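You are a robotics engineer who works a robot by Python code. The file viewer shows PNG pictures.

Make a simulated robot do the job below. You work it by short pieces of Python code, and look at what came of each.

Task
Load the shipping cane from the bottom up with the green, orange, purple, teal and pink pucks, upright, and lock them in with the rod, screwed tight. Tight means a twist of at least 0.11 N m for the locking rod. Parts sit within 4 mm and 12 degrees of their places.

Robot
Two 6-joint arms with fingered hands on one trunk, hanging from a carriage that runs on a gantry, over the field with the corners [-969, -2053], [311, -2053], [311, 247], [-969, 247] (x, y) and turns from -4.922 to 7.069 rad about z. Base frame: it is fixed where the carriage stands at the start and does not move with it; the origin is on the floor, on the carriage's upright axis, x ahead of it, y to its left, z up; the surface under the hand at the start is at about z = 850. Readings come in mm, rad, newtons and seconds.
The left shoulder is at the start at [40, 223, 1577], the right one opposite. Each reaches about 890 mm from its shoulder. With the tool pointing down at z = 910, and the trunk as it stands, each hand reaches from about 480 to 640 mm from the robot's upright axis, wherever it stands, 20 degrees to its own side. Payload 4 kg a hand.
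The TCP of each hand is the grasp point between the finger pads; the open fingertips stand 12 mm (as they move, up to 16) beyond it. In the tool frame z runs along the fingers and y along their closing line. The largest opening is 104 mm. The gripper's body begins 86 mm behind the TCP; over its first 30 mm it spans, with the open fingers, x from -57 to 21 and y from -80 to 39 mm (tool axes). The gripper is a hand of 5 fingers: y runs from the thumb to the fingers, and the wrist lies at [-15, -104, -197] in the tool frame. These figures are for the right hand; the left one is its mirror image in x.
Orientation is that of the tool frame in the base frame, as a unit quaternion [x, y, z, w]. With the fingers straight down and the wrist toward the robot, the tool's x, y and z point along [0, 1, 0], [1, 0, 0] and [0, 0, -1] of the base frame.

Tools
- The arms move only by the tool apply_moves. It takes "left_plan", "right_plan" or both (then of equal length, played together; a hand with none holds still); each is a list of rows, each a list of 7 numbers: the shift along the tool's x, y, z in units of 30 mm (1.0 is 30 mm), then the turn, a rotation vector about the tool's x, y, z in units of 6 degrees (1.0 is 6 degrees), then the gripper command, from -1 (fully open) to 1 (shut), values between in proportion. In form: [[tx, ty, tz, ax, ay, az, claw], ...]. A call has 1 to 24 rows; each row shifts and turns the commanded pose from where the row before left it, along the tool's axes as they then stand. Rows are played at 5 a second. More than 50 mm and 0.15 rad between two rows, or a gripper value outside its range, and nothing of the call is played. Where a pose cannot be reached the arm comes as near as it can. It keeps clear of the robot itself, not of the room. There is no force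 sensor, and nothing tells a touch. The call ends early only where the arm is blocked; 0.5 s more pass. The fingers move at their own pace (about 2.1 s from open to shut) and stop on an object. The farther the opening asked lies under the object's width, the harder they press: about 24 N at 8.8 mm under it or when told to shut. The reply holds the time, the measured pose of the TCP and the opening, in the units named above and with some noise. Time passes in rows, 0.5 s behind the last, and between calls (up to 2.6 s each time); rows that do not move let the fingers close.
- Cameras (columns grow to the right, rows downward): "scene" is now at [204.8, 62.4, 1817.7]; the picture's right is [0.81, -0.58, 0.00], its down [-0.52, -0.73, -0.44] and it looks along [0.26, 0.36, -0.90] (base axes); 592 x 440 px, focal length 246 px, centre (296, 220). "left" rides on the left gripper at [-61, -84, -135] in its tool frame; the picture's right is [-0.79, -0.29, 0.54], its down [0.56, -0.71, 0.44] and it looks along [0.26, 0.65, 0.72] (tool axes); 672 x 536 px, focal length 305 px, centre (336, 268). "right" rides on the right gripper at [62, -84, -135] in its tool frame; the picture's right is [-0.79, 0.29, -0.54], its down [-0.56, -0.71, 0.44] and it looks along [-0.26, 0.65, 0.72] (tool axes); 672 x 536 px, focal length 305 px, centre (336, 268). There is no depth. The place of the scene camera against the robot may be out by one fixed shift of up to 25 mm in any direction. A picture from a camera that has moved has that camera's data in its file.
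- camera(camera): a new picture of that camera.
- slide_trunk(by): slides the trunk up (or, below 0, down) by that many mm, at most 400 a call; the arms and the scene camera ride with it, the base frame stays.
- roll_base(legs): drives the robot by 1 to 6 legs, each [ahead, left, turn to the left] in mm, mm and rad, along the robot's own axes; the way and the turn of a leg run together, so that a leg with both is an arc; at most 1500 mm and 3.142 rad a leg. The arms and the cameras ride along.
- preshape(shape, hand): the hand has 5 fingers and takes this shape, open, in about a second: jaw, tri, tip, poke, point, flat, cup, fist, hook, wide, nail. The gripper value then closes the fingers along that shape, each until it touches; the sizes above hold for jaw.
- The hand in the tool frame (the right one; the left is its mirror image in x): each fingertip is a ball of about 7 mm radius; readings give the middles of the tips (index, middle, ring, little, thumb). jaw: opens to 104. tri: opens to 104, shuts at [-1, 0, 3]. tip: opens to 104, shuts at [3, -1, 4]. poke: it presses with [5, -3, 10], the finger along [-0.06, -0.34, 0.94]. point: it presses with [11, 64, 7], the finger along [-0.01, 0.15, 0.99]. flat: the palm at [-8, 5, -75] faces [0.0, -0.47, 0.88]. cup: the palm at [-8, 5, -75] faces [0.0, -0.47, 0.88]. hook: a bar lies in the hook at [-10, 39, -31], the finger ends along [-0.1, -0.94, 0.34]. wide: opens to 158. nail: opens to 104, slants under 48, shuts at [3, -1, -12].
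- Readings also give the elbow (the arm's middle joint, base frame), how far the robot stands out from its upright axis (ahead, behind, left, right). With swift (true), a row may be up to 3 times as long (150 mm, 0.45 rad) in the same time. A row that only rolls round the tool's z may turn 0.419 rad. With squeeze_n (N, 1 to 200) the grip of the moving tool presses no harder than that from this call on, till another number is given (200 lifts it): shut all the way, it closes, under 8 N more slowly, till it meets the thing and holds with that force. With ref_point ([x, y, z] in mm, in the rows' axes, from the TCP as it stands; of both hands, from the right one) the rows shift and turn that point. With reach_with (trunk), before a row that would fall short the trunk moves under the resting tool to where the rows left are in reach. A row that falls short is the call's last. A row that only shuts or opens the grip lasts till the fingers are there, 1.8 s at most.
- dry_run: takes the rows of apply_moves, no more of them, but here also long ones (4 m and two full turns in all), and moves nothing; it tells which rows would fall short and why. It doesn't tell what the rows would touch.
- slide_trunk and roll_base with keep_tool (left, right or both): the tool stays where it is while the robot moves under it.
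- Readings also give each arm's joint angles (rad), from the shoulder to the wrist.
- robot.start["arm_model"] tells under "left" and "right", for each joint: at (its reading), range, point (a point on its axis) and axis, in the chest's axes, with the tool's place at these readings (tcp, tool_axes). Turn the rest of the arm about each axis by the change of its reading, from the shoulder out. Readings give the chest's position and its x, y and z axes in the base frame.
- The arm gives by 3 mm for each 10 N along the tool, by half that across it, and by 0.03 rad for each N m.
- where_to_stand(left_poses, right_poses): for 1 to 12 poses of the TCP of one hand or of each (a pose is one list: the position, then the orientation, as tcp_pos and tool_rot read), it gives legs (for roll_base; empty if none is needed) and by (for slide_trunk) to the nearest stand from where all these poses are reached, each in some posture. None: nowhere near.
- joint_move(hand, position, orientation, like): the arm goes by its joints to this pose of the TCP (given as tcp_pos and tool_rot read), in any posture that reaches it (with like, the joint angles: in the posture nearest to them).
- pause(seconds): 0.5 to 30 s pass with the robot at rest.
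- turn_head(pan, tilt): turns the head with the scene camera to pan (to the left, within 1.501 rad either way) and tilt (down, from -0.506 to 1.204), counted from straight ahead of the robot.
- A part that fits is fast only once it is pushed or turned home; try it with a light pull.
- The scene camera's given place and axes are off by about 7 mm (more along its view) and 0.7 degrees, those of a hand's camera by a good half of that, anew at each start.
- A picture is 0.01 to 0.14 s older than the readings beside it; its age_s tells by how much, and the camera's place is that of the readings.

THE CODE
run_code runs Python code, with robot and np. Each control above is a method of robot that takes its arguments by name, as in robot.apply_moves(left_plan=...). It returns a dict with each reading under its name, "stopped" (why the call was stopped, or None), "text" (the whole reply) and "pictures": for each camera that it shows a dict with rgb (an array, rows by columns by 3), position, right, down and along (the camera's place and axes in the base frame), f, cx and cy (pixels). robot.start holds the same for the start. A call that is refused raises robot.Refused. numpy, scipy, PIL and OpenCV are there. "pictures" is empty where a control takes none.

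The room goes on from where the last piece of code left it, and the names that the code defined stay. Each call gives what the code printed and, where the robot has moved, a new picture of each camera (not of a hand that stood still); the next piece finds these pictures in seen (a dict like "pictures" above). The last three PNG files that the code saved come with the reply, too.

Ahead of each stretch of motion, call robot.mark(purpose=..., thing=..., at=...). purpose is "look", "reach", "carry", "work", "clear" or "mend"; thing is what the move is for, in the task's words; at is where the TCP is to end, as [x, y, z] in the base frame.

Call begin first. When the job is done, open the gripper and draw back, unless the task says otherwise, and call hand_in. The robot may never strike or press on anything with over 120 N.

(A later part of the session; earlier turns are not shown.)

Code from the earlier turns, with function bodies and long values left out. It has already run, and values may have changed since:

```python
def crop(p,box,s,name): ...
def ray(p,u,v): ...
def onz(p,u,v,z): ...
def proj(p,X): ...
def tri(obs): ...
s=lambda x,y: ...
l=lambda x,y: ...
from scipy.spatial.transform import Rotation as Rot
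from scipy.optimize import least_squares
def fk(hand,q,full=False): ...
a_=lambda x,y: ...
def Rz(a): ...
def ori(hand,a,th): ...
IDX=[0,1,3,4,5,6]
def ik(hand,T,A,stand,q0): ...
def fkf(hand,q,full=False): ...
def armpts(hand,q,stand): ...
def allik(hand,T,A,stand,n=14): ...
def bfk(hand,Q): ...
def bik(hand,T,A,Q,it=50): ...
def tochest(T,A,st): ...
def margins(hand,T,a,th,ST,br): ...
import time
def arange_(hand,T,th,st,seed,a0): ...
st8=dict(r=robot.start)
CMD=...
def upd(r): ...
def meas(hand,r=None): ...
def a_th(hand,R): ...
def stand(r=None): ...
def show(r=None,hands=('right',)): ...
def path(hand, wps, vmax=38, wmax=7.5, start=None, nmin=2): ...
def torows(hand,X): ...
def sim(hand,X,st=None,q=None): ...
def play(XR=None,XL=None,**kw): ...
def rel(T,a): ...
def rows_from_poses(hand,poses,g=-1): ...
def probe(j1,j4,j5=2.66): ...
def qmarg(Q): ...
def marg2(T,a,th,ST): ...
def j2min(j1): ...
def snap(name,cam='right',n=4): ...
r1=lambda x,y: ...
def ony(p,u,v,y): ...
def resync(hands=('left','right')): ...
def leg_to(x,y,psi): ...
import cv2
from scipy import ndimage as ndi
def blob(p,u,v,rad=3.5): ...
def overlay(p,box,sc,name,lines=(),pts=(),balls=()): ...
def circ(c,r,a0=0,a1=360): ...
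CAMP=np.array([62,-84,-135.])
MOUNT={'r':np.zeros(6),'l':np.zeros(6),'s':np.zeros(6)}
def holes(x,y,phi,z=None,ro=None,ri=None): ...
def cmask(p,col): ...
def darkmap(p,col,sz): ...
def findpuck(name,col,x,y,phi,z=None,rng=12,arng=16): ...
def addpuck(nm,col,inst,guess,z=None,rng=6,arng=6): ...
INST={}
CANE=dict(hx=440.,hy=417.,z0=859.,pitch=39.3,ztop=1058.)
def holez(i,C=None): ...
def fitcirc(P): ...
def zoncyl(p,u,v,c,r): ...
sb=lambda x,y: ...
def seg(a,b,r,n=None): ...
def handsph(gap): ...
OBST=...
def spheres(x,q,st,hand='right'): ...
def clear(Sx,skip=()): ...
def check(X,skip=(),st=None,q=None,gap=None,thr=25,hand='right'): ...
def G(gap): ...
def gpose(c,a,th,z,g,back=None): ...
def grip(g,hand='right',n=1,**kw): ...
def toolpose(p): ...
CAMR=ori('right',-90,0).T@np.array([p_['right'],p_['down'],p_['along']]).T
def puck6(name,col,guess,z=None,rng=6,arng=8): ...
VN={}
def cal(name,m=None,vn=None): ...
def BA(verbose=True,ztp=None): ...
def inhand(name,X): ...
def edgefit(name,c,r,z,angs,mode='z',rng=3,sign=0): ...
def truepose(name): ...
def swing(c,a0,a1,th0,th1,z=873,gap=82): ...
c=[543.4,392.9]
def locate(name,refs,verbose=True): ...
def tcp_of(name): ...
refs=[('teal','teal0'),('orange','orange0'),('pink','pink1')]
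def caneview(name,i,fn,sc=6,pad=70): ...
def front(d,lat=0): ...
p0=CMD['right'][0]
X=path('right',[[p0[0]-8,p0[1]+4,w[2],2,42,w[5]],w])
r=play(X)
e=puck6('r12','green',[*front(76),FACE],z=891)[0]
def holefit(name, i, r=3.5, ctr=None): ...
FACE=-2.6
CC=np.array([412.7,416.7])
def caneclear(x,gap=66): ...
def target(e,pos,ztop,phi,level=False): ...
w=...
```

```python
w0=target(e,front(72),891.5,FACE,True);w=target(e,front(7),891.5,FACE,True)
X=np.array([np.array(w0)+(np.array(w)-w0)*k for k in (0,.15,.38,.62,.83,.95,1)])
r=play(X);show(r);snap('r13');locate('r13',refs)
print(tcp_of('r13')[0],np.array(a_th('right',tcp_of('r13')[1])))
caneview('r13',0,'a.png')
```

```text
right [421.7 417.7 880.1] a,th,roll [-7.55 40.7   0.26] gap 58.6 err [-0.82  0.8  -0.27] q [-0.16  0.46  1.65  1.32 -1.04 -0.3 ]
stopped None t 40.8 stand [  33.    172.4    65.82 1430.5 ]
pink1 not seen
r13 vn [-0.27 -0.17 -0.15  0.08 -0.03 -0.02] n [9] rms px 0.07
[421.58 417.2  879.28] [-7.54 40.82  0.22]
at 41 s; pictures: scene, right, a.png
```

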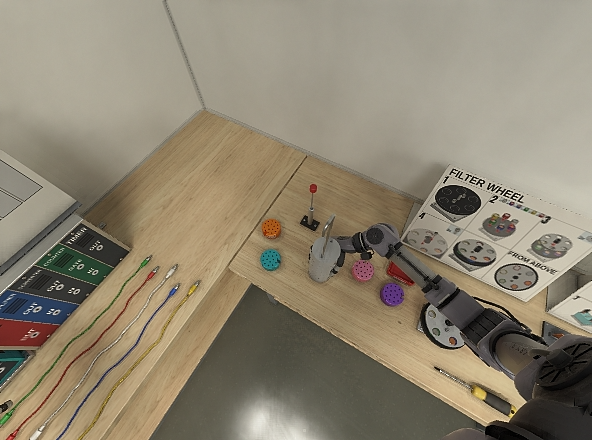

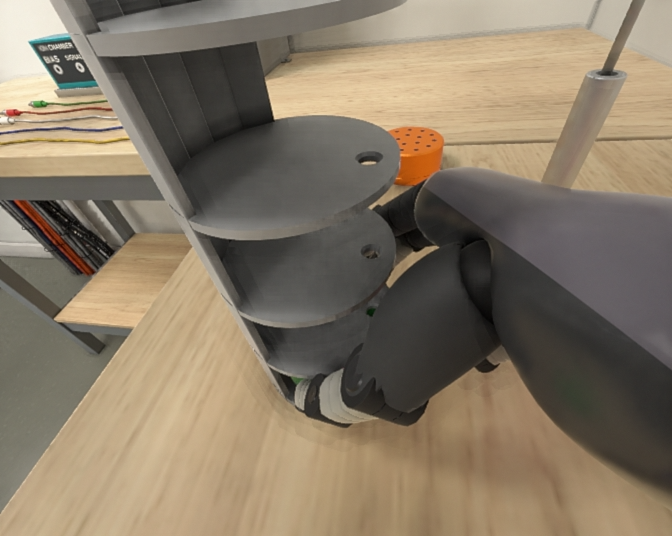

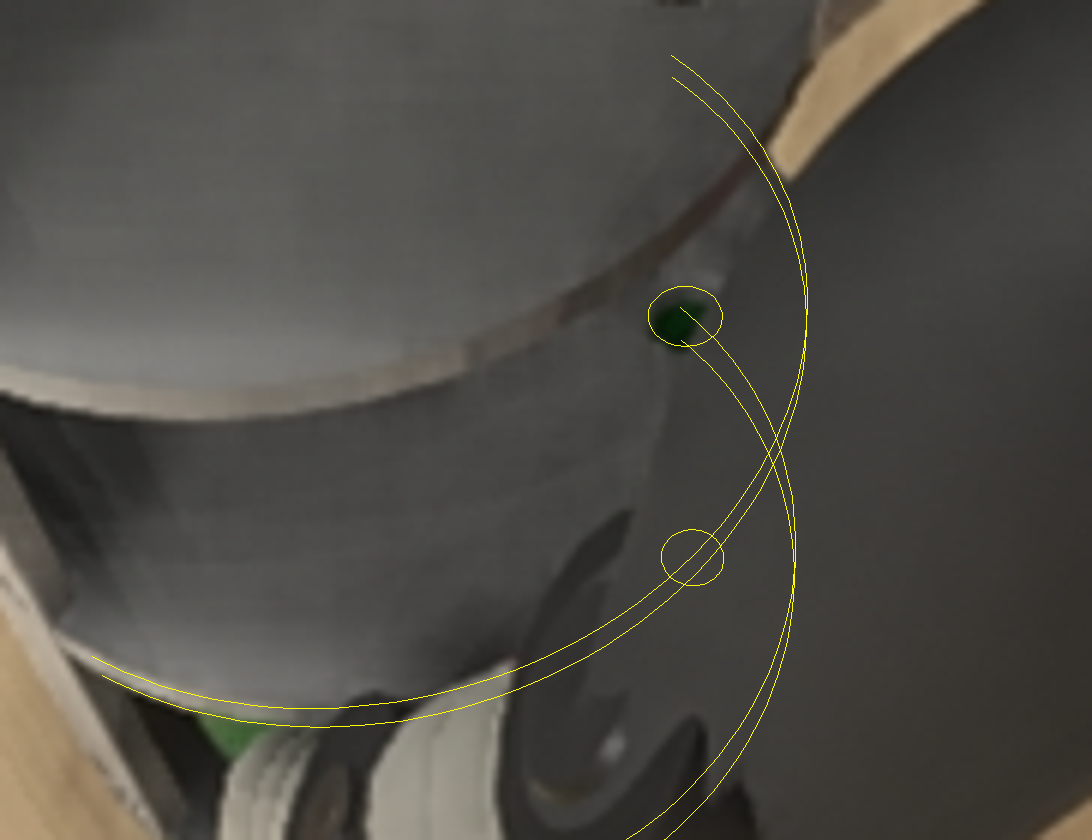

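```python
print([holefit('r13',i,3.25)[1] for i in (2,3)])
w1=np.array(target(e,front(0),890.6,FACE,True));w1[3:]=w[3:];w1[:3]=np.array(w[:3])+[*(front(0)-front(7)),-.7]
X=np.array([np.array(w)+(w1-w)*k for k in (.6,1)])
r=play(X);show(r);snap('r14');locate('r14',refs[1:2])
print(tcp_of('r14')[0],np.array(a_th('right',tcp_of('r14')[1])),r['right_fingertips'])
print([holefit('r14',i,3.25)[1] for i in (2,3)])
```

```text
[array([439.53, 416.59, 934.67]), array([440.83, 414.89, 973.75])]
right [414.4 417.  878.7] a,th,roll [-7.55 40.7   0.26] gap 58.6 err [-1.13 -0.22 -0.97] q [-0.17  0.45  1.66  1.3  -1.04 -0.29]
stopped None t 41.5 stand [  33.1   172.3    65.81 1430.5 ]
r14 vn [-0.11 -0.07 -0.07  0.04  0.02 -0.02] n [9] rms px 0.07
[414.37 417.48 878.39] [-7.63 40.78  0.27] [[8.7, 37.0, 4.3], [-9.9, 38.8, 4.8], [-27.4, -5.7, -66.2], [-43.2, -6.8, -71.0], [-0.7, -38.4, 3.1]]
[array([438.93, 414.69, 934.67]), array([438.93, 413.89, 973.75])]
at 42 s; pictures: scene, right
```

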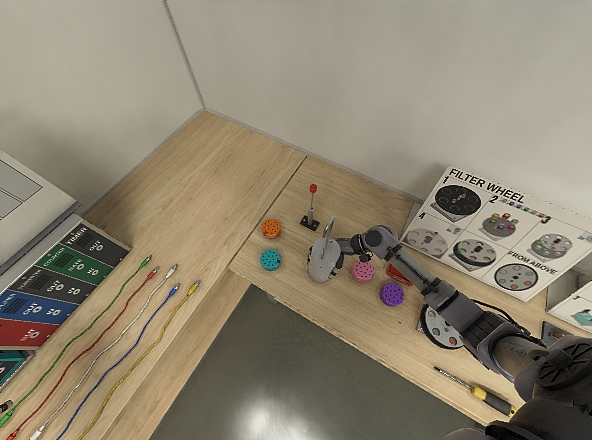

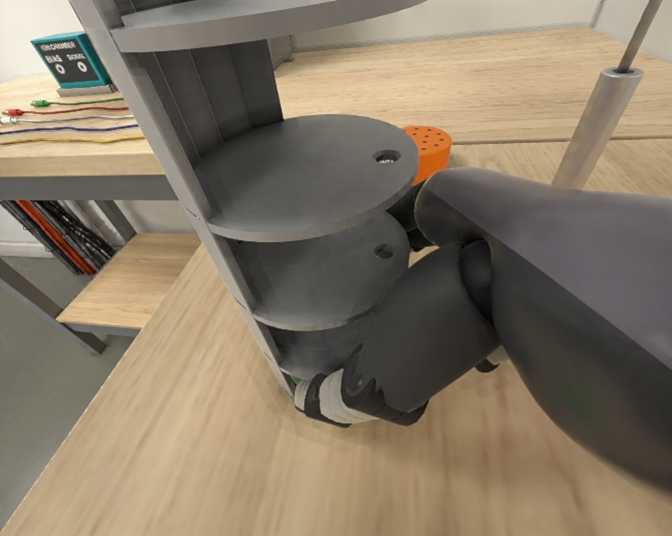

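```python
robot.mark(purpose='clear',thing='green puck',at=[*map(float,front(75)),890.])
r=grip(G(78));snap('r15')
w1=np.array([*CMD['right'][0],*a_th('right',CMD['right'][1])[:2],G(78)])
X=path('right',[w1+[*(front(40)-front(0)),0,0,0,0],w1+[*(front(80)-front(0)),8,0,0,0]],vmax=30)
r=play(X);show(r);snap('r16');locate('r16',refs)
print([holefit('r16',i,3.25)[1] for i in (1,2,3)])
caneview('r16',0,'a.png')
```

```text
right [495.2 413.8 886.7] a,th,roll [-7.55 40.7   0.26] gap 77.8 err [-0.25  0.21 -0.97] q [-0.04  0.58  1.45  1.5  -1.09 -0.41]
stopped None t 44.6 stand [  33.1   172.3    65.82 1430.5 ]
pink1 not seen
r16 vn [-0.68  0.56  0.52 -0.13 -0.12  0.04] n [14, 14] rms px 0.09
[array([439.53, 415.49, 895.59]), array([440.03, 416.89, 934.67]), array([439.83, 415.39, 973.75])]
at 45 s; pictures: scene, right, a.png
```

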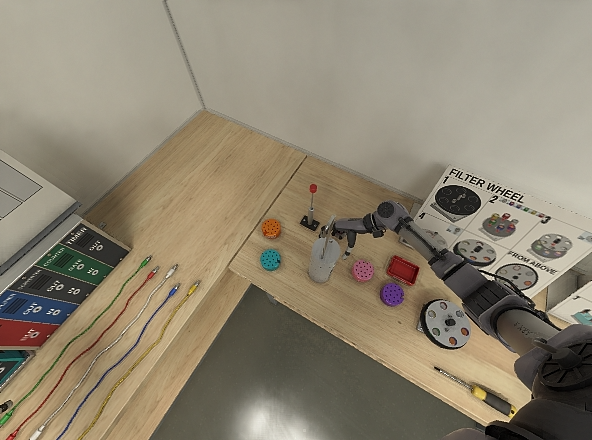

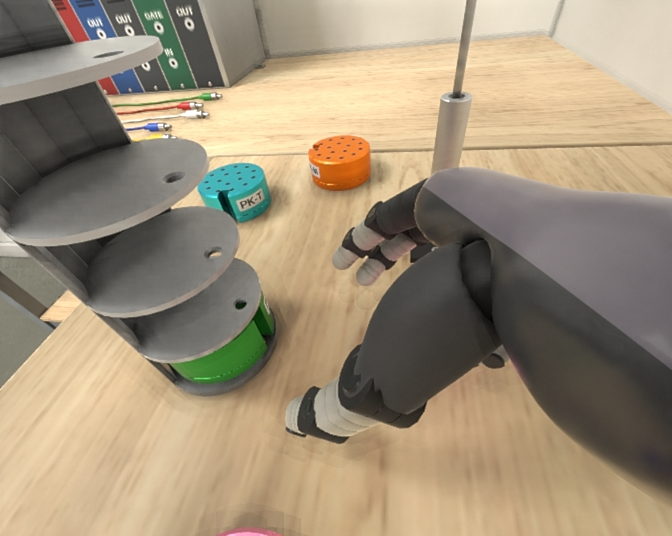

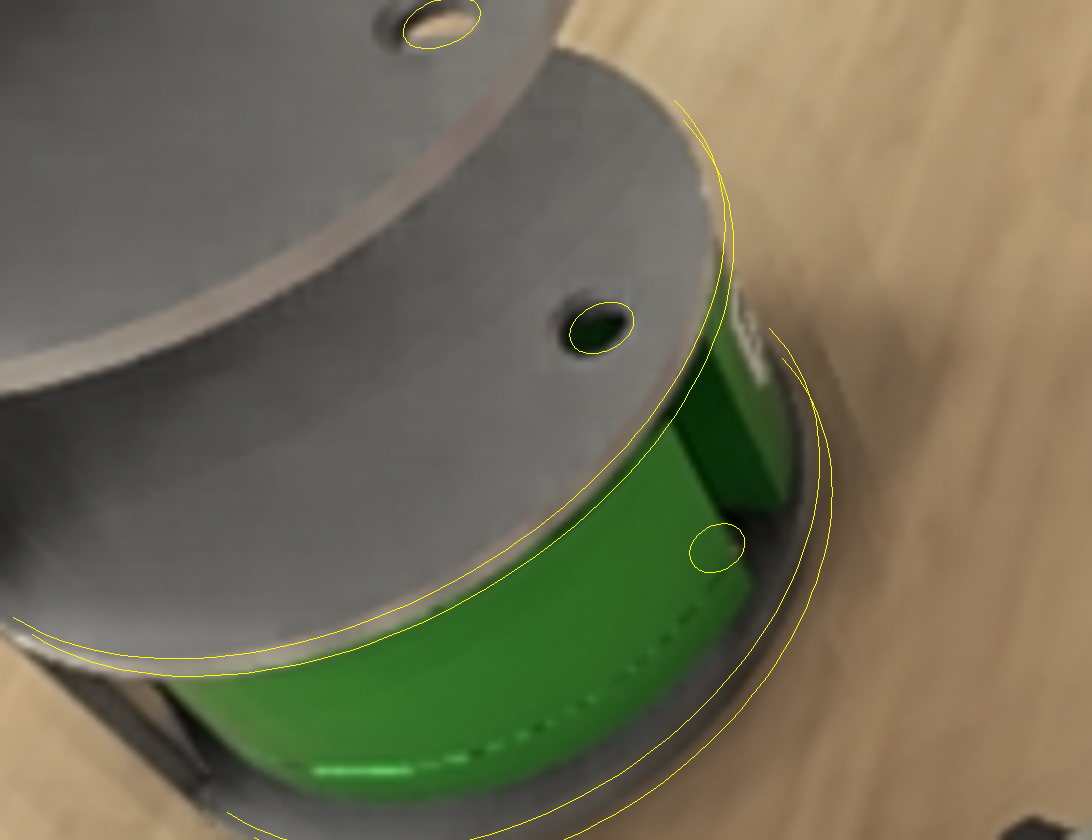

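```python
LOADED={}
def handmask(name):
    m=np.zeros((536,672),np.uint8)
    cv2.fillPoly(m,[np.array([(672,185),(540,172),(470,160),(425,165),(405,186),(368,200),(326,245),(326,275),(355,295),(345,335),(325,368),(290,375),(270,430),(272,475),(310,475),(360,440),(420,425),(440,400),(510,372),(560,440),(672,520)])],1);return m>0
def visible(p,X,C,eps=.4):
    o=np.array(p['position']);ok=np.ones(len(X),bool);d=o-X
    L_=np.linalg.norm(d,axis=1);d=d/L_[:,None]
    ts=np.arange(1.2,110,.8);P=X[:,None]+d[:,None]*ts[:,None];rad=np.hypot(P[...,0]-C[0],P[...,1]-C[1]);ang=(np.degrees(np.arctan2(P[...,1]-C[1],P[...,0]-C[0]))-FACE)%360;z=P[...,2]
    hit=(rad<37.4+eps)&(rad>33.5)&(ang>113)&(ang<247)&(z<holez(5))&(ts>2.5)
    for i in range(6):
        hit|=(rad<37.4+np.where(ts>4,1,-.3))&(z<holez(i)+np.where(ts>4,1,-.2))&(z>holez(i)-(6 if i in(0,5) else 3)+np.where(ts>4,-1,.2))
        if i in LOADED: hit|=(rad<np.where(ts>4,33.8,31))&(z>holez(i))&(z<holez(i)+33)
    return ~hit.any(1)
def edgeoff(p,X,T,rng=2.5):
    g=p['rgb'].astype(float);uv=proj(p,X);t=proj(p,X+T*.5)-uv;t/=np.linalg.norm(t,axis=1)[:,None];n=np.c_[-t[:,1],t[:,0]];ds=np.arange(-rng-1,rng+1.01,.1)
    prof=0
    for k in (-1,0,1):
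        q=uv[:,None]+n[:,None]*ds[:,None]+t[:,None]*k
        prof=prof+np.stack([ndi.map_coordinates(g[...,c],[q[...,1]-.5,q[...,0]-.5],order=1) for c in range(3)],-1)/3
    gr=np.linalg.norm(ndi.gaussian_filter1d(prof,5,axis=1,order=1),axis=2)[:,10:-10]*10;k=gr.argmax(1);dd=ds[10:-10][k]
    return uv+n*dd[:,None],n,gr.max(1)*(k>0)*(k<gr.shape[1]-1)
def canefit(name,C0=None,extra=None,free_z=False,verbose=True):
    p=cal(name);hm=handmask(name);x=np.array([*(CC if C0 is None else C0[:2]),FACE,0.]);o=np.array(p['position'])
    if extra is not None: hm=hm|extra
    for it in range(3):
        Lp=[];Tg=[];kind=[];t=np.radians(np.arange(0,360,4));u=np.c_[np.cos(t),np.sin(t),0*t];tg=np.c_[-np.sin(t),np.cos(t),0*t];v=(o-[x[0],x[1],0])[:2];near=u[:,:2]@v>37.4+.15*np.linalg.norm(v);far=u[:,:2]@v<37.4-.1*np.linalg.norm(v);fr=np.abs((np.degrees(t)-FACE+180)%360-180)<108
        for i in range(6):
            zt_,zb=holez(i),holez(i)-(6 if i in(0,5) else 3);ab=o[2]>zt_+5
            if not ab and o[2]>zb-5: continue
            for z,m in (((zt_ if ab else zb),far&(fr|(i==5))),((zb if ab else zt_),near&(fr|(i==0)))):
                Lp.append(u[m]*37.4+[0,0,z]);Tg.append(tg[m]);kind+=[0]*m.sum()
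            if ab and not(i==0 and 0 in LOADED) and i not in LOADED:
                Lp.append(u[::4]*3.5+[0,0,zt_]);Tg.append(tg[::4]);kind+=[1]*len(u[::4])
        Lp=np.concatenate(Lp);Tg=np.concatenate(Tg);kind=np.array(kind)
        W=lambda x:Lp+[x[0],x[1],x[3]]+kind[:,None]*(Rz(x[2])@[27.8,0,0])
        X=W(x);uv=proj(p,X);ok=(uv[:,0]>6)&(uv[:,0]<666)&(uv[:,1]>6)&(uv[:,1]<530)&((X-o)@p['along']>20);ok[ok]&=~hm[uv[ok,1].astype(int),uv[ok,0].astype(int)];ok&=visible(p,X,x)
        Lp,Tg,kind=Lp[ok],Tg[ok],kind[ok];q,n,sg=edgeoff(p,W(x),Tg,(4,2,1.5)[it]);w=np.clip(sg/12,0,1)*(sg>3)
        r=least_squares(lambda y:np.r_[((proj(p,W(y))-q)*n).sum(1)*w/.3,y[3]/(2 if free_z else .02),(y[2]-FACE)/10],x,loss='cauchy');x=r.x
    if verbose: print(name,'cane',x,'n',int((w>0).sum()),int(((w>0)&(kind==1)).sum()),'med',np.median(np.abs(r.fun[:-2][w>0])*.3).round(2))
    return x
for n in ('r2','r3','r4','r10','r12','r13'): canefit(n);canefit(n,free_z=True)
LOADED[0]='green'
for n in ('r14','r16'): canefit(n);canefit(n,free_z=True)
locate('r15',refs[1:2]);canefit('r15')
```

```text
r2 cane [412.81 416.5   -2.34   0.01] n 330 120 med 0.19
r2 cane [413.   416.31  -2.38   0.45] n 346 120 med 0.18
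r3 cane [412.63 416.58  -2.91  -0.01] n 386 122 med 0.2
r3 cane [412.59 416.6   -2.88  -0.04] n 385 121 med 0.19
r4 cane [412.41 416.75  -3.11  -0.01] n 241 84 med 0.2
r4 cane [412.29 416.82  -3.16  -0.11] n 230 73 med 0.19
r10 cane [412.27 417.    -2.6   -0.08] n 232 60 med 0.19
r10 cane [412.24 417.01  -2.56  -0.09] n 232 60 med 0.18
r12 cane [412.05 416.8   -3.44   0.15] n 258 79 med 0.17
r12 cane [412.06 416.79  -3.42   0.15] n 258 79 med 0.18
r13 cane [412.77 416.78   0.15   0.27] n 97 14 med 0.11
r13 cane [412.77 416.78   0.15   0.27] n 97 14 med 0.11
r14 cane [410.85 415.82   1.29  -0.01] n 67 16 med 0.13
r14 cane [410.88 415.89   1.47  -0.08] n 65 15 med 0.11
r16 cane [411.25 416.16  -1.48   0.26] n 230 51 med 0.12
r16 cane [411.26 416.16  -1.5    0.26] n 230 51 med 0.12
r15 vn [ 0.06 -0.23 -0.07  0.03 -0.03  0.01] n [9] rms px 0.07
r15 cane [410.97 416.02   1.35   0.01] n 66 15 med 0.1
at 45 s; pictures: none, as the robot has not moved
```

```python
def setcane(x):
    global CC,FACE
    CC=np.array(x[:2]);FACE=float(x[2]);h=CC+(Rz(FACE)@[27.8,0,0])[:2];CANE['hx'],CANE['hy']=h;OBST['cane']=(*CC,37,850,1055)
setcane(canefit('r16'))
def seatview(name,i,fn,sc=10,dz=0,off=(0,0),dphi=0):
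    p=cal(name);u,v=proj(p,[*(CC+[20,-12]),holez(i)+16]);box=(int(max(0,u-55)),int(max(0,v-50)),int(min(672,u+55)),int(min(536,v+50)));c=CC+off
    B=Rz(FACE+dphi);z0,z1=holez(i)+dz,holez(i)+33+dz
    ln=[circ([*c,z0+1],33,-110,50),circ([*CC,z0],37.4,-110,50),circ([CANE['hx'],CANE['hy'],holez(i+1)+dz],3.5)]
    for sy in (-4,4): ln.append([B@[32.75,sy,z0]+[*c,0],B@[32.75,sy,z1]+[*c,0]])
    overlay(p,box,sc,fn,lines=ln)
seatview('r16',0,'a.png',dz=.26)
# notch size from a free puck
pq=INST['pink1'];B=Rz(pq[2]);overlay(cal('r11'),(100,440,220,536),9,'b.png',lines=[[B@v+[pq[0],pq[1],0] for v in np.array([[32.7,-4,883.76],[22.5,-4,883.76],[22.5,4,883.76],[32.7,4,883.76],[32.7,4,851]])],circ([pq[0],pq[1],882.5],33)])
```

```text
r16 cane [411.25 416.16  -1.48   0.26] n 230 51 med 0.12
at 45 s; pictures: a.png, b.png
```

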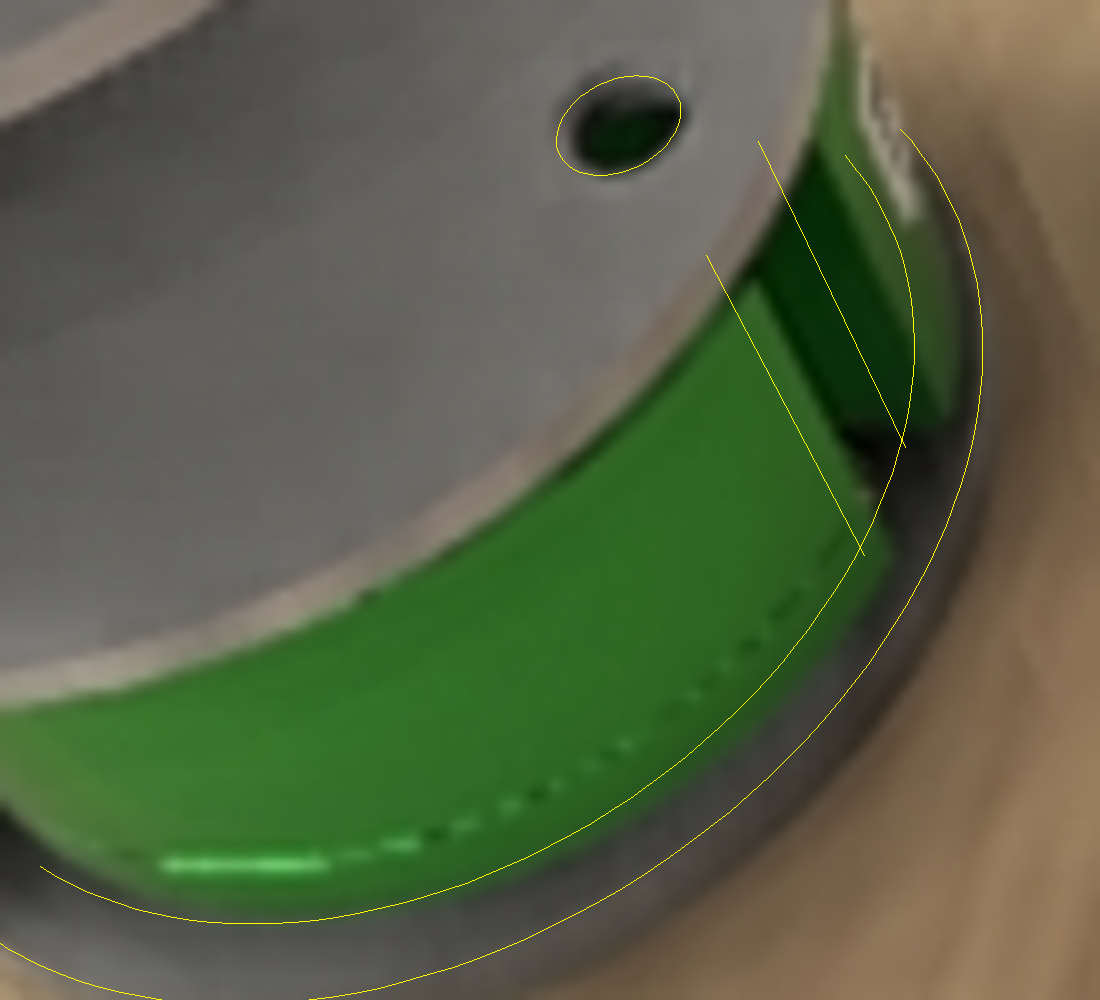

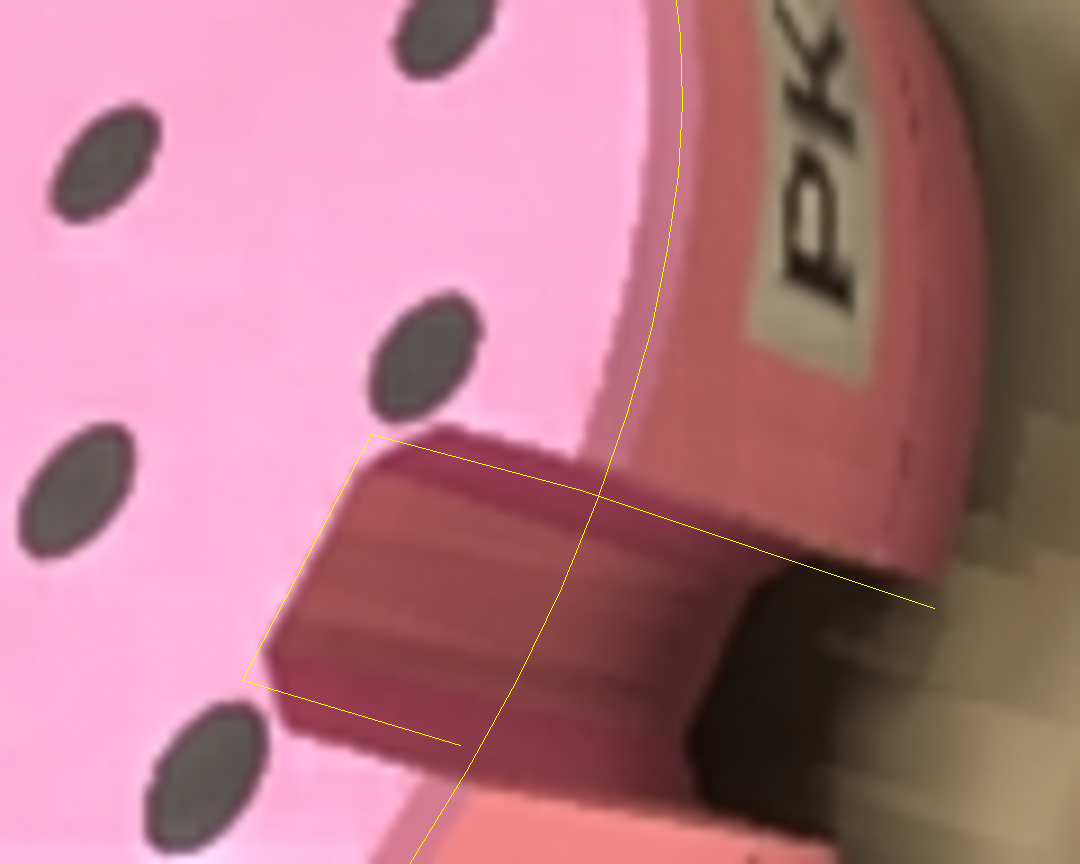

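```python
def seatfit(name,i,dz=0,x0=(1,0,0),a_rng=(-75,-14),z=None,C=None,verbose=True,face=None):
    p=cal(name);z0=(holez(i) if z is None else z)+dz;C=CC if C is None else np.array(C[:2]);face=FACE if face is None else face;x=np.array(x0,float)
    t=np.radians(np.arange(a_rng[0],a_rng[1],3));u=np.c_[np.cos(t),np.sin(t),0*t];tg=np.c_[-np.sin(t),np.cos(t),0*t]
    zz=np.arange(4,17,1.5);Lp=np.r_[u*33+[0,0,.8],[[32.6,-5.1,k] for k in zz],[[32.6,5.1,k] for k in zz]];Tg=np.r_[tg,[[0,0,1]]*(2*len(zz))]
    W=lambda x:Lp@Rz(face+x[2]).T+[*C,z0]+Rz(face)@[x[0],x[1],0]
    for it in range(3):
        q,n,sg=edgeoff(p,W(x),Tg@Rz(face).T,(4,2.5,1.5)[it]);w=np.clip(sg/8,0,1)*(sg>2)
        r=least_squares(lambda y:np.r_[((proj(p,W(y))-q)*n).sum(1)*w/.3,y[2]/6],x,loss='cauchy');x=r.x
    if verbose: print(name,'shelf',i,'out,lat,dphi',x,'notch lat at hole',round(x[1]+np.radians(x[2])*27.8,2),'med',np.median(np.abs(r.fun[:-1])*.3).round(2))
    return x
seatfit('r11',0,z=850.6,C=INST['teal0'],face=INST['teal0'][2],a_rng=(14,100),x0=(0,0,0))
seatfit('r4',0,z=850.6,C=INST['teal0'],face=INST['teal0'][2],a_rng=(14,100),x0=(0,0,0))
x=seatfit('r16',0,.26,(2,1,0))
seatview('r16',0,'a.png',dz=.26,off=x[:2],dphi=x[2])
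```

```text
r11 shelf 0 out,lat,dphi [ 0.42 -0.45  0.3 ] notch lat at hole -0.31 med 0.19
r4 shelf 0 out,lat,dphi [-1.42  3.36 -8.82] notch lat at hole -0.92 med 0.12
r16 shelf 0 out,lat,dphi [2.19 0.76 1.11] notch lat at hole 1.3 med 0.11
at 45 s; pictures: a.png
```

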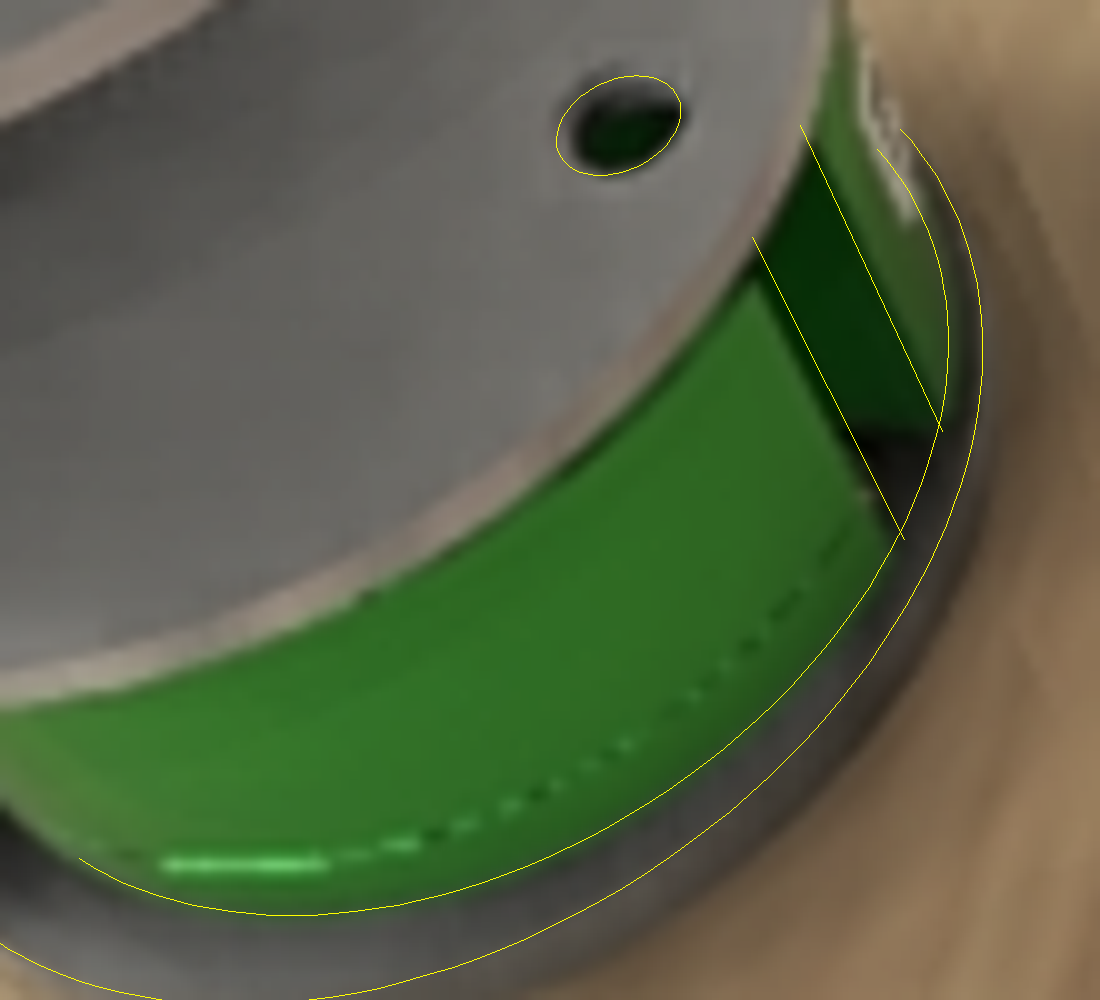

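```python
del OBST['green'];OBST['orange']=(459.6,637,33,850,884)
def search(x,ST,skip=(),seeds=[(0.8,-1,-.5),(-.9,-1,.8),(-1.6,-1.4,1.6),(-.5,-1.4,2.4),(-2,-1.5,0)],top=12,mc=20):
    Tc,Ac=tochest(x[:3],ori('right',x[3],x[4]),ST);res=[]
    for sd in seeds:
        Q,e=bik('right',Tc,Ac,np.tile([0,0.3,0,1.4,*sd],(len(ST),1)).astype(float),30)
        m=qmarg(Q);m[(e>3e-3)|(Q[:,5]>-.1)]=-1
        res+=[(m[i],i,Q[i]) for i in np.where(m>.05)[0]]
    res.sort(key=lambda t:-t[0]);out=[];seen_=set()
    for m,i,q in res:
        if i in seen_: continue
        seen_.add(i);c=clear(spheres(np.array(x),q,ST[i])[1],skip);k=min(c,key=c.get)
        if c[k]>mc: out.append((ST[i],round(m,2),k,round(c[k]),q[IDX]))
    return out
ST=np.array([(x,y,p,z) for x in range(-250,210,50) for y in (150,245) for p in range(70,151,10) for z in (1330,1380,1430,1480)],float)
o=search(gpose(INST['orange0'],-192,46,874,G(82)),ST)
print(len(o))
for p in range(70,151,10):
    for t in [t for t in o if t[0][2]==p][:3]: print(t)
print('teal')
o=search(gpose(INST['teal0'],-85,46,874,G(82)),np.array([(x,y,p,z) for x in range(-250,110,50) for y in (50,100,150,200,245) for p in range(60,111,10) for z in (1380,1430,1480)],float))
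for p in range(60,111,10):
    for t in [t for t in o if t[0][2]==p][:3]: print(t)
```

```text
88
(array([ -50.,  245.,   90., 1380.]), np.float64(0.05), 'table', 65, array([ 0.58,  0.17,  0.59, -0.47, -1.95, -2.8 ]))
(array([ -50.,  245.,  100., 1430.]), np.float64(0.15), 'table', 69, array([ 0.46,  0.31,  0.55, -0.26, -1.86, -2.7 ]))
(array([-150.,  245.,  100., 1380.]), np.float64(0.14), 'table', 62, array([ 0.49,  0.48,  0.53, -0.22, -1.83, -2.86]))
(array([   0.,  245.,  110., 1480.]), np.float64(0.2), 'hook', 58, array([ 0.33,  0.34,  0.55, -0.07, -1.81, -2.56]))
(array([-100.,  245.,  110., 1430.]), np.float64(0.16), 'table', 69, array([ 0.24,  0.53,  0.67,  0.03, -1.85, -2.7 ]))
(array([-200.,  245.,  110., 1380.]), np.float64(0.12), 'table', 62, array([ 0.32,  0.7 ,  0.47,  0.05, -1.72, -2.87]))
(array([-150.,  245.,  120., 1430.]), np.float64(0.26), 'table', 69, array([ 0.03,  0.72,  0.61,  0.34, -1.71, -2.69]))
(array([-200.,  245.,  120., 1380.]), np.float64(0.25), 'table', 68, array([-0.12,  0.86,  0.74,  0.5 , -1.76, -2.72]))
(array([ -50.,  245.,  120., 1480.]), np.float64(0.24), 'table', 75, array([ 0.09,  0.54,  0.65,  0.23, -1.77, -2.55]))
(array([-150.,  245.,  130., 1430.]), np.float64(0.36), 'table', 74, array([-0.32,  0.81,  0.74,  0.72, -1.65, -2.58]))
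(array([-200.,  245.,  130., 1380.]), np.float64(0.34), 'table', 73, array([-0.51,  0.96,  0.83,  0.92, -1.63, -2.6 ]))
(array([-150.,  245.,  130., 1380.]), np.float64(0.29), 'table', 78, array([-0.65,  1.01,  1.13,  1.05, -1.69, -2.38]))
(array([-100.,  245.,  140., 1430.]), np.float64(0.43), 'table', 78, array([-0.7 ,  0.87,  1.04,  1.08, -1.58, -2.32]))
(array([ -50.,  245.,  140., 1480.]), np.float64(0.38), 'table', 78, array([-0.46,  0.71,  0.88,  0.85, -1.63, -2.35]))
(array([-150.,  245.,  140., 1430.]), np.float64(0.37), 'table', 75, array([-0.57,  0.83,  0.72,  0.99, -1.51, -2.55]))
(array([ -50.,  245.,  150., 1480.]), np.float64(0.48), 'table', 78, array([-0.64,  0.71,  0.83,  1.07, -1.48, -2.35]))
(array([   0.,  245.,  150., 1480.]), np.float64(0.46), 'table', 78, array([-0.69,  0.72,  1.06,  1.09, -1.55, -2.18]))
(array([  50.,  245.,  150., 1480.]), np.float64(0.38), 'table', 78, array([-0.68,  0.72,  1.2 ,  1.09, -1.62, -2.04]))
teal
(array([-250.,  245.,   60., 1380.]), np.float64(0.32), 'cane', 38, array([ 0.1 ,  0.19,  1.36, -0.09, -0.5 ,  1.38]))
(array([-250.,  245.,   60., 1430.]), np.float64(0.3), 'cane', 38, array([ 0.14,  0.17,  1.13, -0.17, -0.32,  1.44]))
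(array([-250.,  150.,   60., 1430.]), np.float64(0.29), 'cane', 38, array([ 0.43,  0.08,  0.65, -0.68, -0.15,  1.87]))
(array([-250.,  245.,   70., 1380.]), np.float64(0.52), 'cane', 38, array([-0.11,  0.39,  1.45, -0.23, -0.47,  1.8 ]))
(array([-250.,  245.,   70., 1430.]), np.float64(0.47), 'cane', 38, array([-0.05,  0.34,  1.2 , -0.41, -0.29,  1.94]))
(array([-250.,  200.,   70., 1380.]), np.float64(0.45), 'cane', 38, array([ 0.03,  0.32,  1.34, -0.23, -0.48,  1.72]))
(array([-250.,  200.,   80., 1380.]), np.float64(0.66), 'cane', 38, array([-0.21,  0.53,  1.41, -0.4 , -0.47,  2.2 ]))
(array([-200.,  245.,   80., 1380.]), np.float64(0.63), 'cane', 38, array([-0.4 ,  0.51,  1.59, -0.56, -0.53,  2.37]))
(array([-250.,  245.,   80., 1380.]), np.float64(0.58), 'cane', 38, array([-0.37,  0.61,  1.47, -0.5 , -0.44,  2.42]))
(array([-250.,   50.,   90., 1380.]), np.float64(0.65), 'cane', 38, array([ 0.06,  0.52,  1.09, -0.41, -0.48,  2.23]))
(array([-200.,  100.,   90., 1380.]), np.float64(0.64), 'cane', 38, array([-0.17,  0.51,  1.37, -0.49, -0.6 ,  2.35]))
(array([-250.,  100.,   90., 1380.]), np.float64(0.64), 'cane', 38, array([-0.13,  0.59,  1.25, -0.43, -0.5 ,  2.37]))
(array([-100.,   50.,  100., 1380.]), np.float64(0.5), 'cane', 38, array([-0.25,  0.44,  1.49, -0.6 , -0.81,  2.5 ]))
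(array([ -50.,  100.,  100., 1380.]), np.float64(0.46), 'cane', 38, array([-0.37,  0.33,  1.65, -0.72, -0.87,  2.52]))
(array([ -50.,   50.,  100., 1380.]), np.float64(0.45), 'cane', 38, array([-0.22,  0.32,  1.54, -0.69, -0.86,  2.44]))
(array([   0.,   50.,  110., 1380.]), np.float64(0.37), 'cane', 38, array([-0.39,  0.36,  1.65, -0.71, -1.01,  2.64]))
(array([  50.,   50.,  110., 1380.]), np.float64(0.35), 'cane', 38, array([-0.33,  0.22,  1.65, -0.82, -1.04,  2.56]))
(array([  50.,  100.,  110., 1380.]), np.float64(0.31), 'cane', 38, array([-0.46,  0.19,  1.75, -0.88, -1.03,  2.61]))
at 45 s; pictures: none, as the robot has not moved
```

```python
def bsim(X,ST,q0,it=5):
    Q=np.tile(q0,(len(ST),1)).astype(float);M=[];QQ=[]
    for i,x in enumerate(X):
        Tc,Ac=tochest(x[:3],ori('right',x[3],x[4]),ST);Qn,e=bik('right',Tc,Ac,Q,30 if i==0 else 8)
        m=qmarg(Qn);m[e>4e-3]=-1
        if i: m[np.abs(Qn-Q).max(1)>.7]=-1
        m=np.minimum(m,np.abs(Qn[:,5])-.05);Q=Qn;M.append(m);QQ.append(Q)
    return np.array(M),np.array(QQ)
og=INST['orange0'];tl=INST['teal0'];g0=G(82)
ins=lambda i,d:[*front(d),881+39*i,-7,45,g0]
def seqO(a1,th=15):
    return [path('right',[[400,300,950,-40,35,g0],[285,430,950,-90,20,g0],[340,580,935,a1+15,th,g0],[*og[:2],915,a1,th,g0],[*og[:2],873,a1,th,g0]],start=ins(1,76)),
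     path('right',[[330,560,935,a1+25,th,g0],[285,430,930,-70,th,g0],[325,300,873,a1+150,th,g0]],start=[*og[:2],873,a1,th,g0]),
     path('right',[[325,300,873,-45,46,g0]],start=[325,300,873,a1+150,th,g0]),
     path('right',[[420,300,930,-25,46,g0],ins(1,76),ins(1,0)],start=[325,300,873,-45,46,g0])]
seqT=[path('right',[[400,300,980,-40,45,g0],[290,430,950,-80,46,g0],[*tl[:2],874,-85,46,g0]],start=ins(3,76)),path('right',[ins(3,0)],start=ins(3,76))]
ST=np.array([(x,y,p,z) for x in range(-200,60,40) for y in (80,120,160,200,245) for p in range(60,101,8) for z in (1380,1430,1480)],float)
q0=st8['r']['right_joint angles']
t0=time.time()
MO,QO=bsim(np.concatenate(seqO(-135)),ST,q0);MT,QT=bsim(seqT[0],ST,q0);MT2,_=bsim(seqT[1],ST,q0)
mo,mt=MO.min(0),np.minimum(MT.min(0),MT2.min(0));print(time.time()-t0,[len(x) for x in seqO(-135)])
for i in np.argsort(-np.minimum(mo,mt))[:10]: print(ST[i],mo[i].round(2),MO[:,i].argmin(),mt[i].round(2),MT[:,i].argmin())
print()
for i in np.argsort(-mo)[:10]: print(ST[i],mo[i].round(2),MO[:,i].argmin(),mt[i].round(2),MT[:,i].argmin())
```

```text
11.720283269882202 [23, 23, 11, 11]
[-200.   80.   60. 1380.] -1.0 0 -1.0 0
[-200.   80.   60. 1430.] -1.0 0 -1.0 0
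[-200.   80.   60. 1480.] -1.0 0 -1.0 0
[-200.   80.   68. 1380.] -1.0 0 -1.0 0
[-200.   80.   68. 1430.] -1.0 0 -1.0 0
[-200.   80.   68. 1480.] -1.0 0 -1.0 0
[-200.   80.   76. 1380.] -1.0 0 -1.0 0
[-200.   80.   76. 1430.] -1.0 0 -1.0 0
[-200.   80.   76. 1480.] -1.0 0 -1.0 0
[-200.   80.   84. 1380.] -1.0 0 -1.0 2

[-200.   80.   60. 1380.] -1.0 0 -1.0 0
[-200.   80.   60. 1430.] -1.0 0 -1.0 0
[-200.   80.   60. 1480.] -1.0 0 -1.0 0
[-200.   80.   68. 1380.] -1.0 0 -1.0 0
[-200.   80.   68. 1430.] -1.0 0 -1.0 0
[-200.   80.   68. 1480.] -1.0 0 -1.0 0
[-200.   80.   76. 1380.] -1.0 0 -1.0 0
[-200.   80.   76. 1430.] -1.0 0 -1.0 0
[-200.   80.   76. 1480.] -1.0 0 -1.0 0
[-200.   80.   84. 1380.] -1.0 0 -1.0 2
at 45 s; pictures: none, as the robot has not moved
```

```python
okc=(MO>0.02)
i=okc.sum(0).argsort()[::-1][:8]
for k in i: print(ST[k],''.join('#' if v else '.' for v in okc[:,k]))
okc=(MT>0.02)
for k in okc.sum(0).argsort()[::-1][:8]: print(ST[k],''.join('#' if v else '.' for v in okc[:,k]))
k=i[0];print(np.c_[np.concatenate(seqO(-135))[:46,:5],QO[:46,k][:,IDX]])
```

```text
[-200.  120.   68. 1430.] ..###############..........###################################......
[-200.  160.   68. 1480.] ..####.###########........###################################.......
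[ -80.  245.   68. 1480.] ####.......#####################............########################
[-200.  245.   60. 1480.] ..####.#######..###......###.################################.......
[-200.  120.   68. 1480.] ..###############..........##################################.......
[-200.   80.   68. 1430.] ..###########.###..........##################################.......
[-200.   80.   68. 1380.] ...##########.###..........###################################......
[-200.   80.   76. 1480.] ..###..##########..........##################################.......
[-120.  120.   68. 1480.] #################
[-160.  160.   60. 1430.] ############.####
[-200.  160.   60. 1430.] .################
[-160.   80.   68. 1430.] .################
[-120.   80.   68. 1480.] ###########.####.
[-160.  160.   60. 1480.] .###############.
[-160.   80.   68. 1480.] .##############..
[-200.   80.   60. 1430.] ..##############.
[[ 480.89  401.01  922.93   -9.28   44.31    0.55    0.67    0.65    1.6
    -1.59   -0.7 ]
 [ 465.97  371.77  929.91  -14.72   42.65    0.47    0.73    0.67    1.66
    -1.39   -0.69]
 [ 447.68  340.69  938.07  -21.49   40.6     0.18    0.85    0.98    1.81
    -1.12   -0.54]
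 [ 429.1   316.5   944.96  -28.54   38.46   -0.16    0.99    1.33    1.93
    -0.78   -0.35]
 [ 411.03  302.58  949.18  -35.58   36.33   -0.41    1.1     1.58    1.88
    -0.46   -0.13]
 [ 393.25  300.58  950.    -42.63   34.2    -0.57    1.07    1.76    1.26
    -0.27    0.51]
 [ 373.32  307.38  950.    -49.64   31.96   -0.59    0.93    1.83    0.6
    -0.33    1.08]
 [ 352.04  320.64  950.    -56.64   29.66   -0.54    0.78    1.9     0.29
    -0.52    1.28]
 [ 331.08  338.97  950.    -63.63   27.37   -0.46    0.58    1.96    0.11
    -0.74    1.3 ]
 [ 312.11  361.08  950.    -70.65   25.14   -0.35    0.37    1.97   -0.06
    -0.93    1.27]
 [ 296.88  385.69  950.    -77.71   23.05   -0.24    0.18    1.94   -0.25
    -1.06    1.26]
 [ 287.28  411.47  950.    -84.82   21.18   -0.14    0.03    1.86   -0.43
    -1.15    1.3 ]
 [ 285.36  437.55  949.89  -92.01   19.58   -0.03   -0.05    1.74   -0.58
    -1.21    1.39]
 [ 291.42  470.62  948.05  -99.21   18.06    0.11   -0.1     1.58   -0.69
    -1.28    1.51]
 [ 302.25  506.15  944.87 -105.89   16.73    0.25   -0.11    1.37   -0.75
    -1.33    1.65]
 [ 316.22  540.51  940.99 -112.12   15.69    0.41   -0.11    1.12   -0.78
    -1.36    1.8 ]
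 [ 334.33  572.73  936.34 -118.36   15.04    0.6    -0.1     0.81   -0.78
    -1.35    1.98]
 [ 362.22  596.54  932.1  -124.12   15.      0.85   -0.06    0.32   -0.78
    -1.24    2.21]
 [ 395.58  612.92  929.23 -128.41   15.      1.01   -0.03    0.03   -0.76
    -1.15    2.32]
 [ 430.03  626.71  925.48 -132.14   15.      0.88    0.      0.43   -0.65
    -1.25    2.17]
 [ 459.56  637.05  911.94 -135.     15.      0.92    0.03    0.43   -0.65
    -1.15    2.24]
 [ 459.56  637.05  884.35 -135.     15.      0.98    0.04    0.03   -0.7
    -1.04    2.35]
 [ 459.56  637.05  873.   -135.     15.      1.      0.03    0.03   -0.68
    -0.99    2.34]
 [ 447.    632.2   879.75 -133.37   15.      1.01    0.03    0.03   -0.74
    -0.99    2.38]
 [ 419.06  620.53  894.94 -129.5    15.      0.97    0.      0.03   -0.75
    -1.06    2.33]
 [ 388.54  605.79  911.32 -124.68   15.      0.98   -0.03    0.03   -0.79
    -1.09    2.31]
 [ 358.9   587.85  925.95 -118.89   15.      0.72   -0.06    0.55   -0.77
    -1.24    2.06]
 [ 333.74  565.15  934.68 -111.64   15.      0.52   -0.09    0.93   -0.76
    -1.3     1.84]
 [ 318.84  540.64  934.83 -104.21   15.      0.38   -0.09    1.16   -0.73
    -1.28    1.67]
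 [ 306.72  514.11  934.21  -96.77   15.      0.25   -0.08    1.35   -0.68
    -1.24    1.5 ]
 [ 297.    487.58  933.29  -89.34   15.      0.14   -0.06    1.51   -0.6
    -1.2     1.35]
 [ 289.87  462.64  932.16  -81.91   15.      0.04   -0.03    1.64   -0.5
    -1.16    1.21]
 [ 285.75  440.84  930.85  -74.48   15.     -0.04    0.02    1.74   -0.38
    -1.13    1.07]
 [ 285.    423.61  929.37  -67.05   15.     -0.1     0.09    1.81   -0.25
    -1.09    0.96]
 [ 285.07  407.68  927.26  -59.62   15.     -0.16    0.16    1.86   -0.11
    -1.05    0.85]
 [ 285.37  392.15  924.45  -52.19   15.     -0.22    0.25    1.89    0.04
    -1.01    0.75]
 [ 286.05  377.2   920.97  -44.76   15.     -0.27    0.34    1.92    0.19
    -0.95    0.64]
 [ 287.27  363.02  916.85  -37.33   15.     -0.31    0.43    1.92    0.34
    -0.9     0.52]
 [ 289.2   349.77  912.14  -29.9    15.     -0.34    0.52    1.92    0.51
    -0.84    0.39]
 [ 291.99  337.65  906.87  -22.47   15.     -0.36    0.6     1.9     0.68
    -0.8     0.23]
 [ 295.81  326.83  901.07  -15.04   15.     -0.37    0.67    1.86    0.87
    -0.78    0.03]
 [ 300.82  317.49  894.79   -7.61   15.     -0.35    0.73    1.81    1.06
    -0.8    -0.18]
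 [ 307.17  309.8   888.04   -0.18   15.     -0.31    0.76    1.74    1.22
    -0.85   -0.4 ]
 [ 315.02  303.95  880.88    7.25   15.     -0.25    0.76    1.65    1.34
    -0.94   -0.61]
 [ 321.89  300.91  875.34   12.74   15.     -0.19    0.76    1.57    1.4
    -1.03   -0.76]
 [ 325.    300.    873.     15.     15.     -0.16    0.75    1.54    1.41
    -1.07   -0.81]]
at 45 s; pictures: none, as the robot has not moved
```

```python
def tippose(tip,rad,lat,z,a,th,g):
    return [*(np.array([*front(rad,lat),z])-ori('right',a,th)@np.array(tip)),a,th,g]
w=tippose((8.3,31.5,4.2),46,.6,877,-7,42,G(50));print(w)
X=path('right',[w],nmin=4);check(X);print(caneclear(np.array(tippose((8.3,31.5,4.2),37.5,.6,877,-7,42,G(50))),50))
robot.mark(purpose='reach',thing='green puck',at=[float(v) for v in w[:3]])
r=play(X);show(r);snap('r17');locate('r17',refs[:2]);x=canefit('r17')
p,R=tcp_of('r17');tip=p+R@r['right_fingertips'][0];print(r['right_fingertips'],p,tip,Rz(-FACE)@(tip-[*x[:2],0]))
seatfit('r17',0,x[3],(2,1,0),C=x)
overlay(cal('r17'),(230,180,400,380),6,'a.png',balls=[(tip,7)])
```

```text
[np.float64(462.32523483517593), np.float64(383.2161437213603), np.float64(874.5674242342266), -7, 42, 0.038461538461538436]
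4 rows ikerr 0.0 margin 0.71 at 2 dq 0.05 {'h:cane': (2, 3), 'h:pink': (7, 3), 'h:table': (6, 3)} qend [-0.17  0.59  1.54  1.53 -1.03 -0.42]
[(2.6, [10.0, 38.0, -6.0, 8.0]), (3.8, [10.0, 42.0, -11.0, 8.0]), (4.1, [9.0, 35.0, -2.0, 8.0]), (6.0, [11.0, 45.0, -16.0, 8.0])]
right [461.7 383.4 872.2] a,th,roll [-7.05 41.67  0.14] gap 50.1 err [-0.63  0.18 -2.37] q [-0.17  0.59  1.55  1.52 -1.03 -0.42]
stopped None t 45.9 stand [  33.    172.4    65.82 1430.5 ]
r17 vn [-0.32 -0.71 -0.   -0.01 -0.02  0.13] n [13, 14] rms px 0.09
r17 cane [411.13 416.24  -1.69   0.09] n 211 55 med 0.11
[[8.8, 31.5, 3.5], [-9.6, 32.1, 4.5], [-26.3, -8.0, -55.1], [-41.9, -9.9, -61.3], [0.2, -31.4, 2.9]] [460.66 383.17 873.51] [455.79 415.53 876.82] [ 44.67   0.45 876.82]
r17 shelf 0 out,lat,dphi [2.52 1.07 1.21] notch lat at hole 1.66 med 0.09
at 46 s; pictures: scene, right, a.png
```

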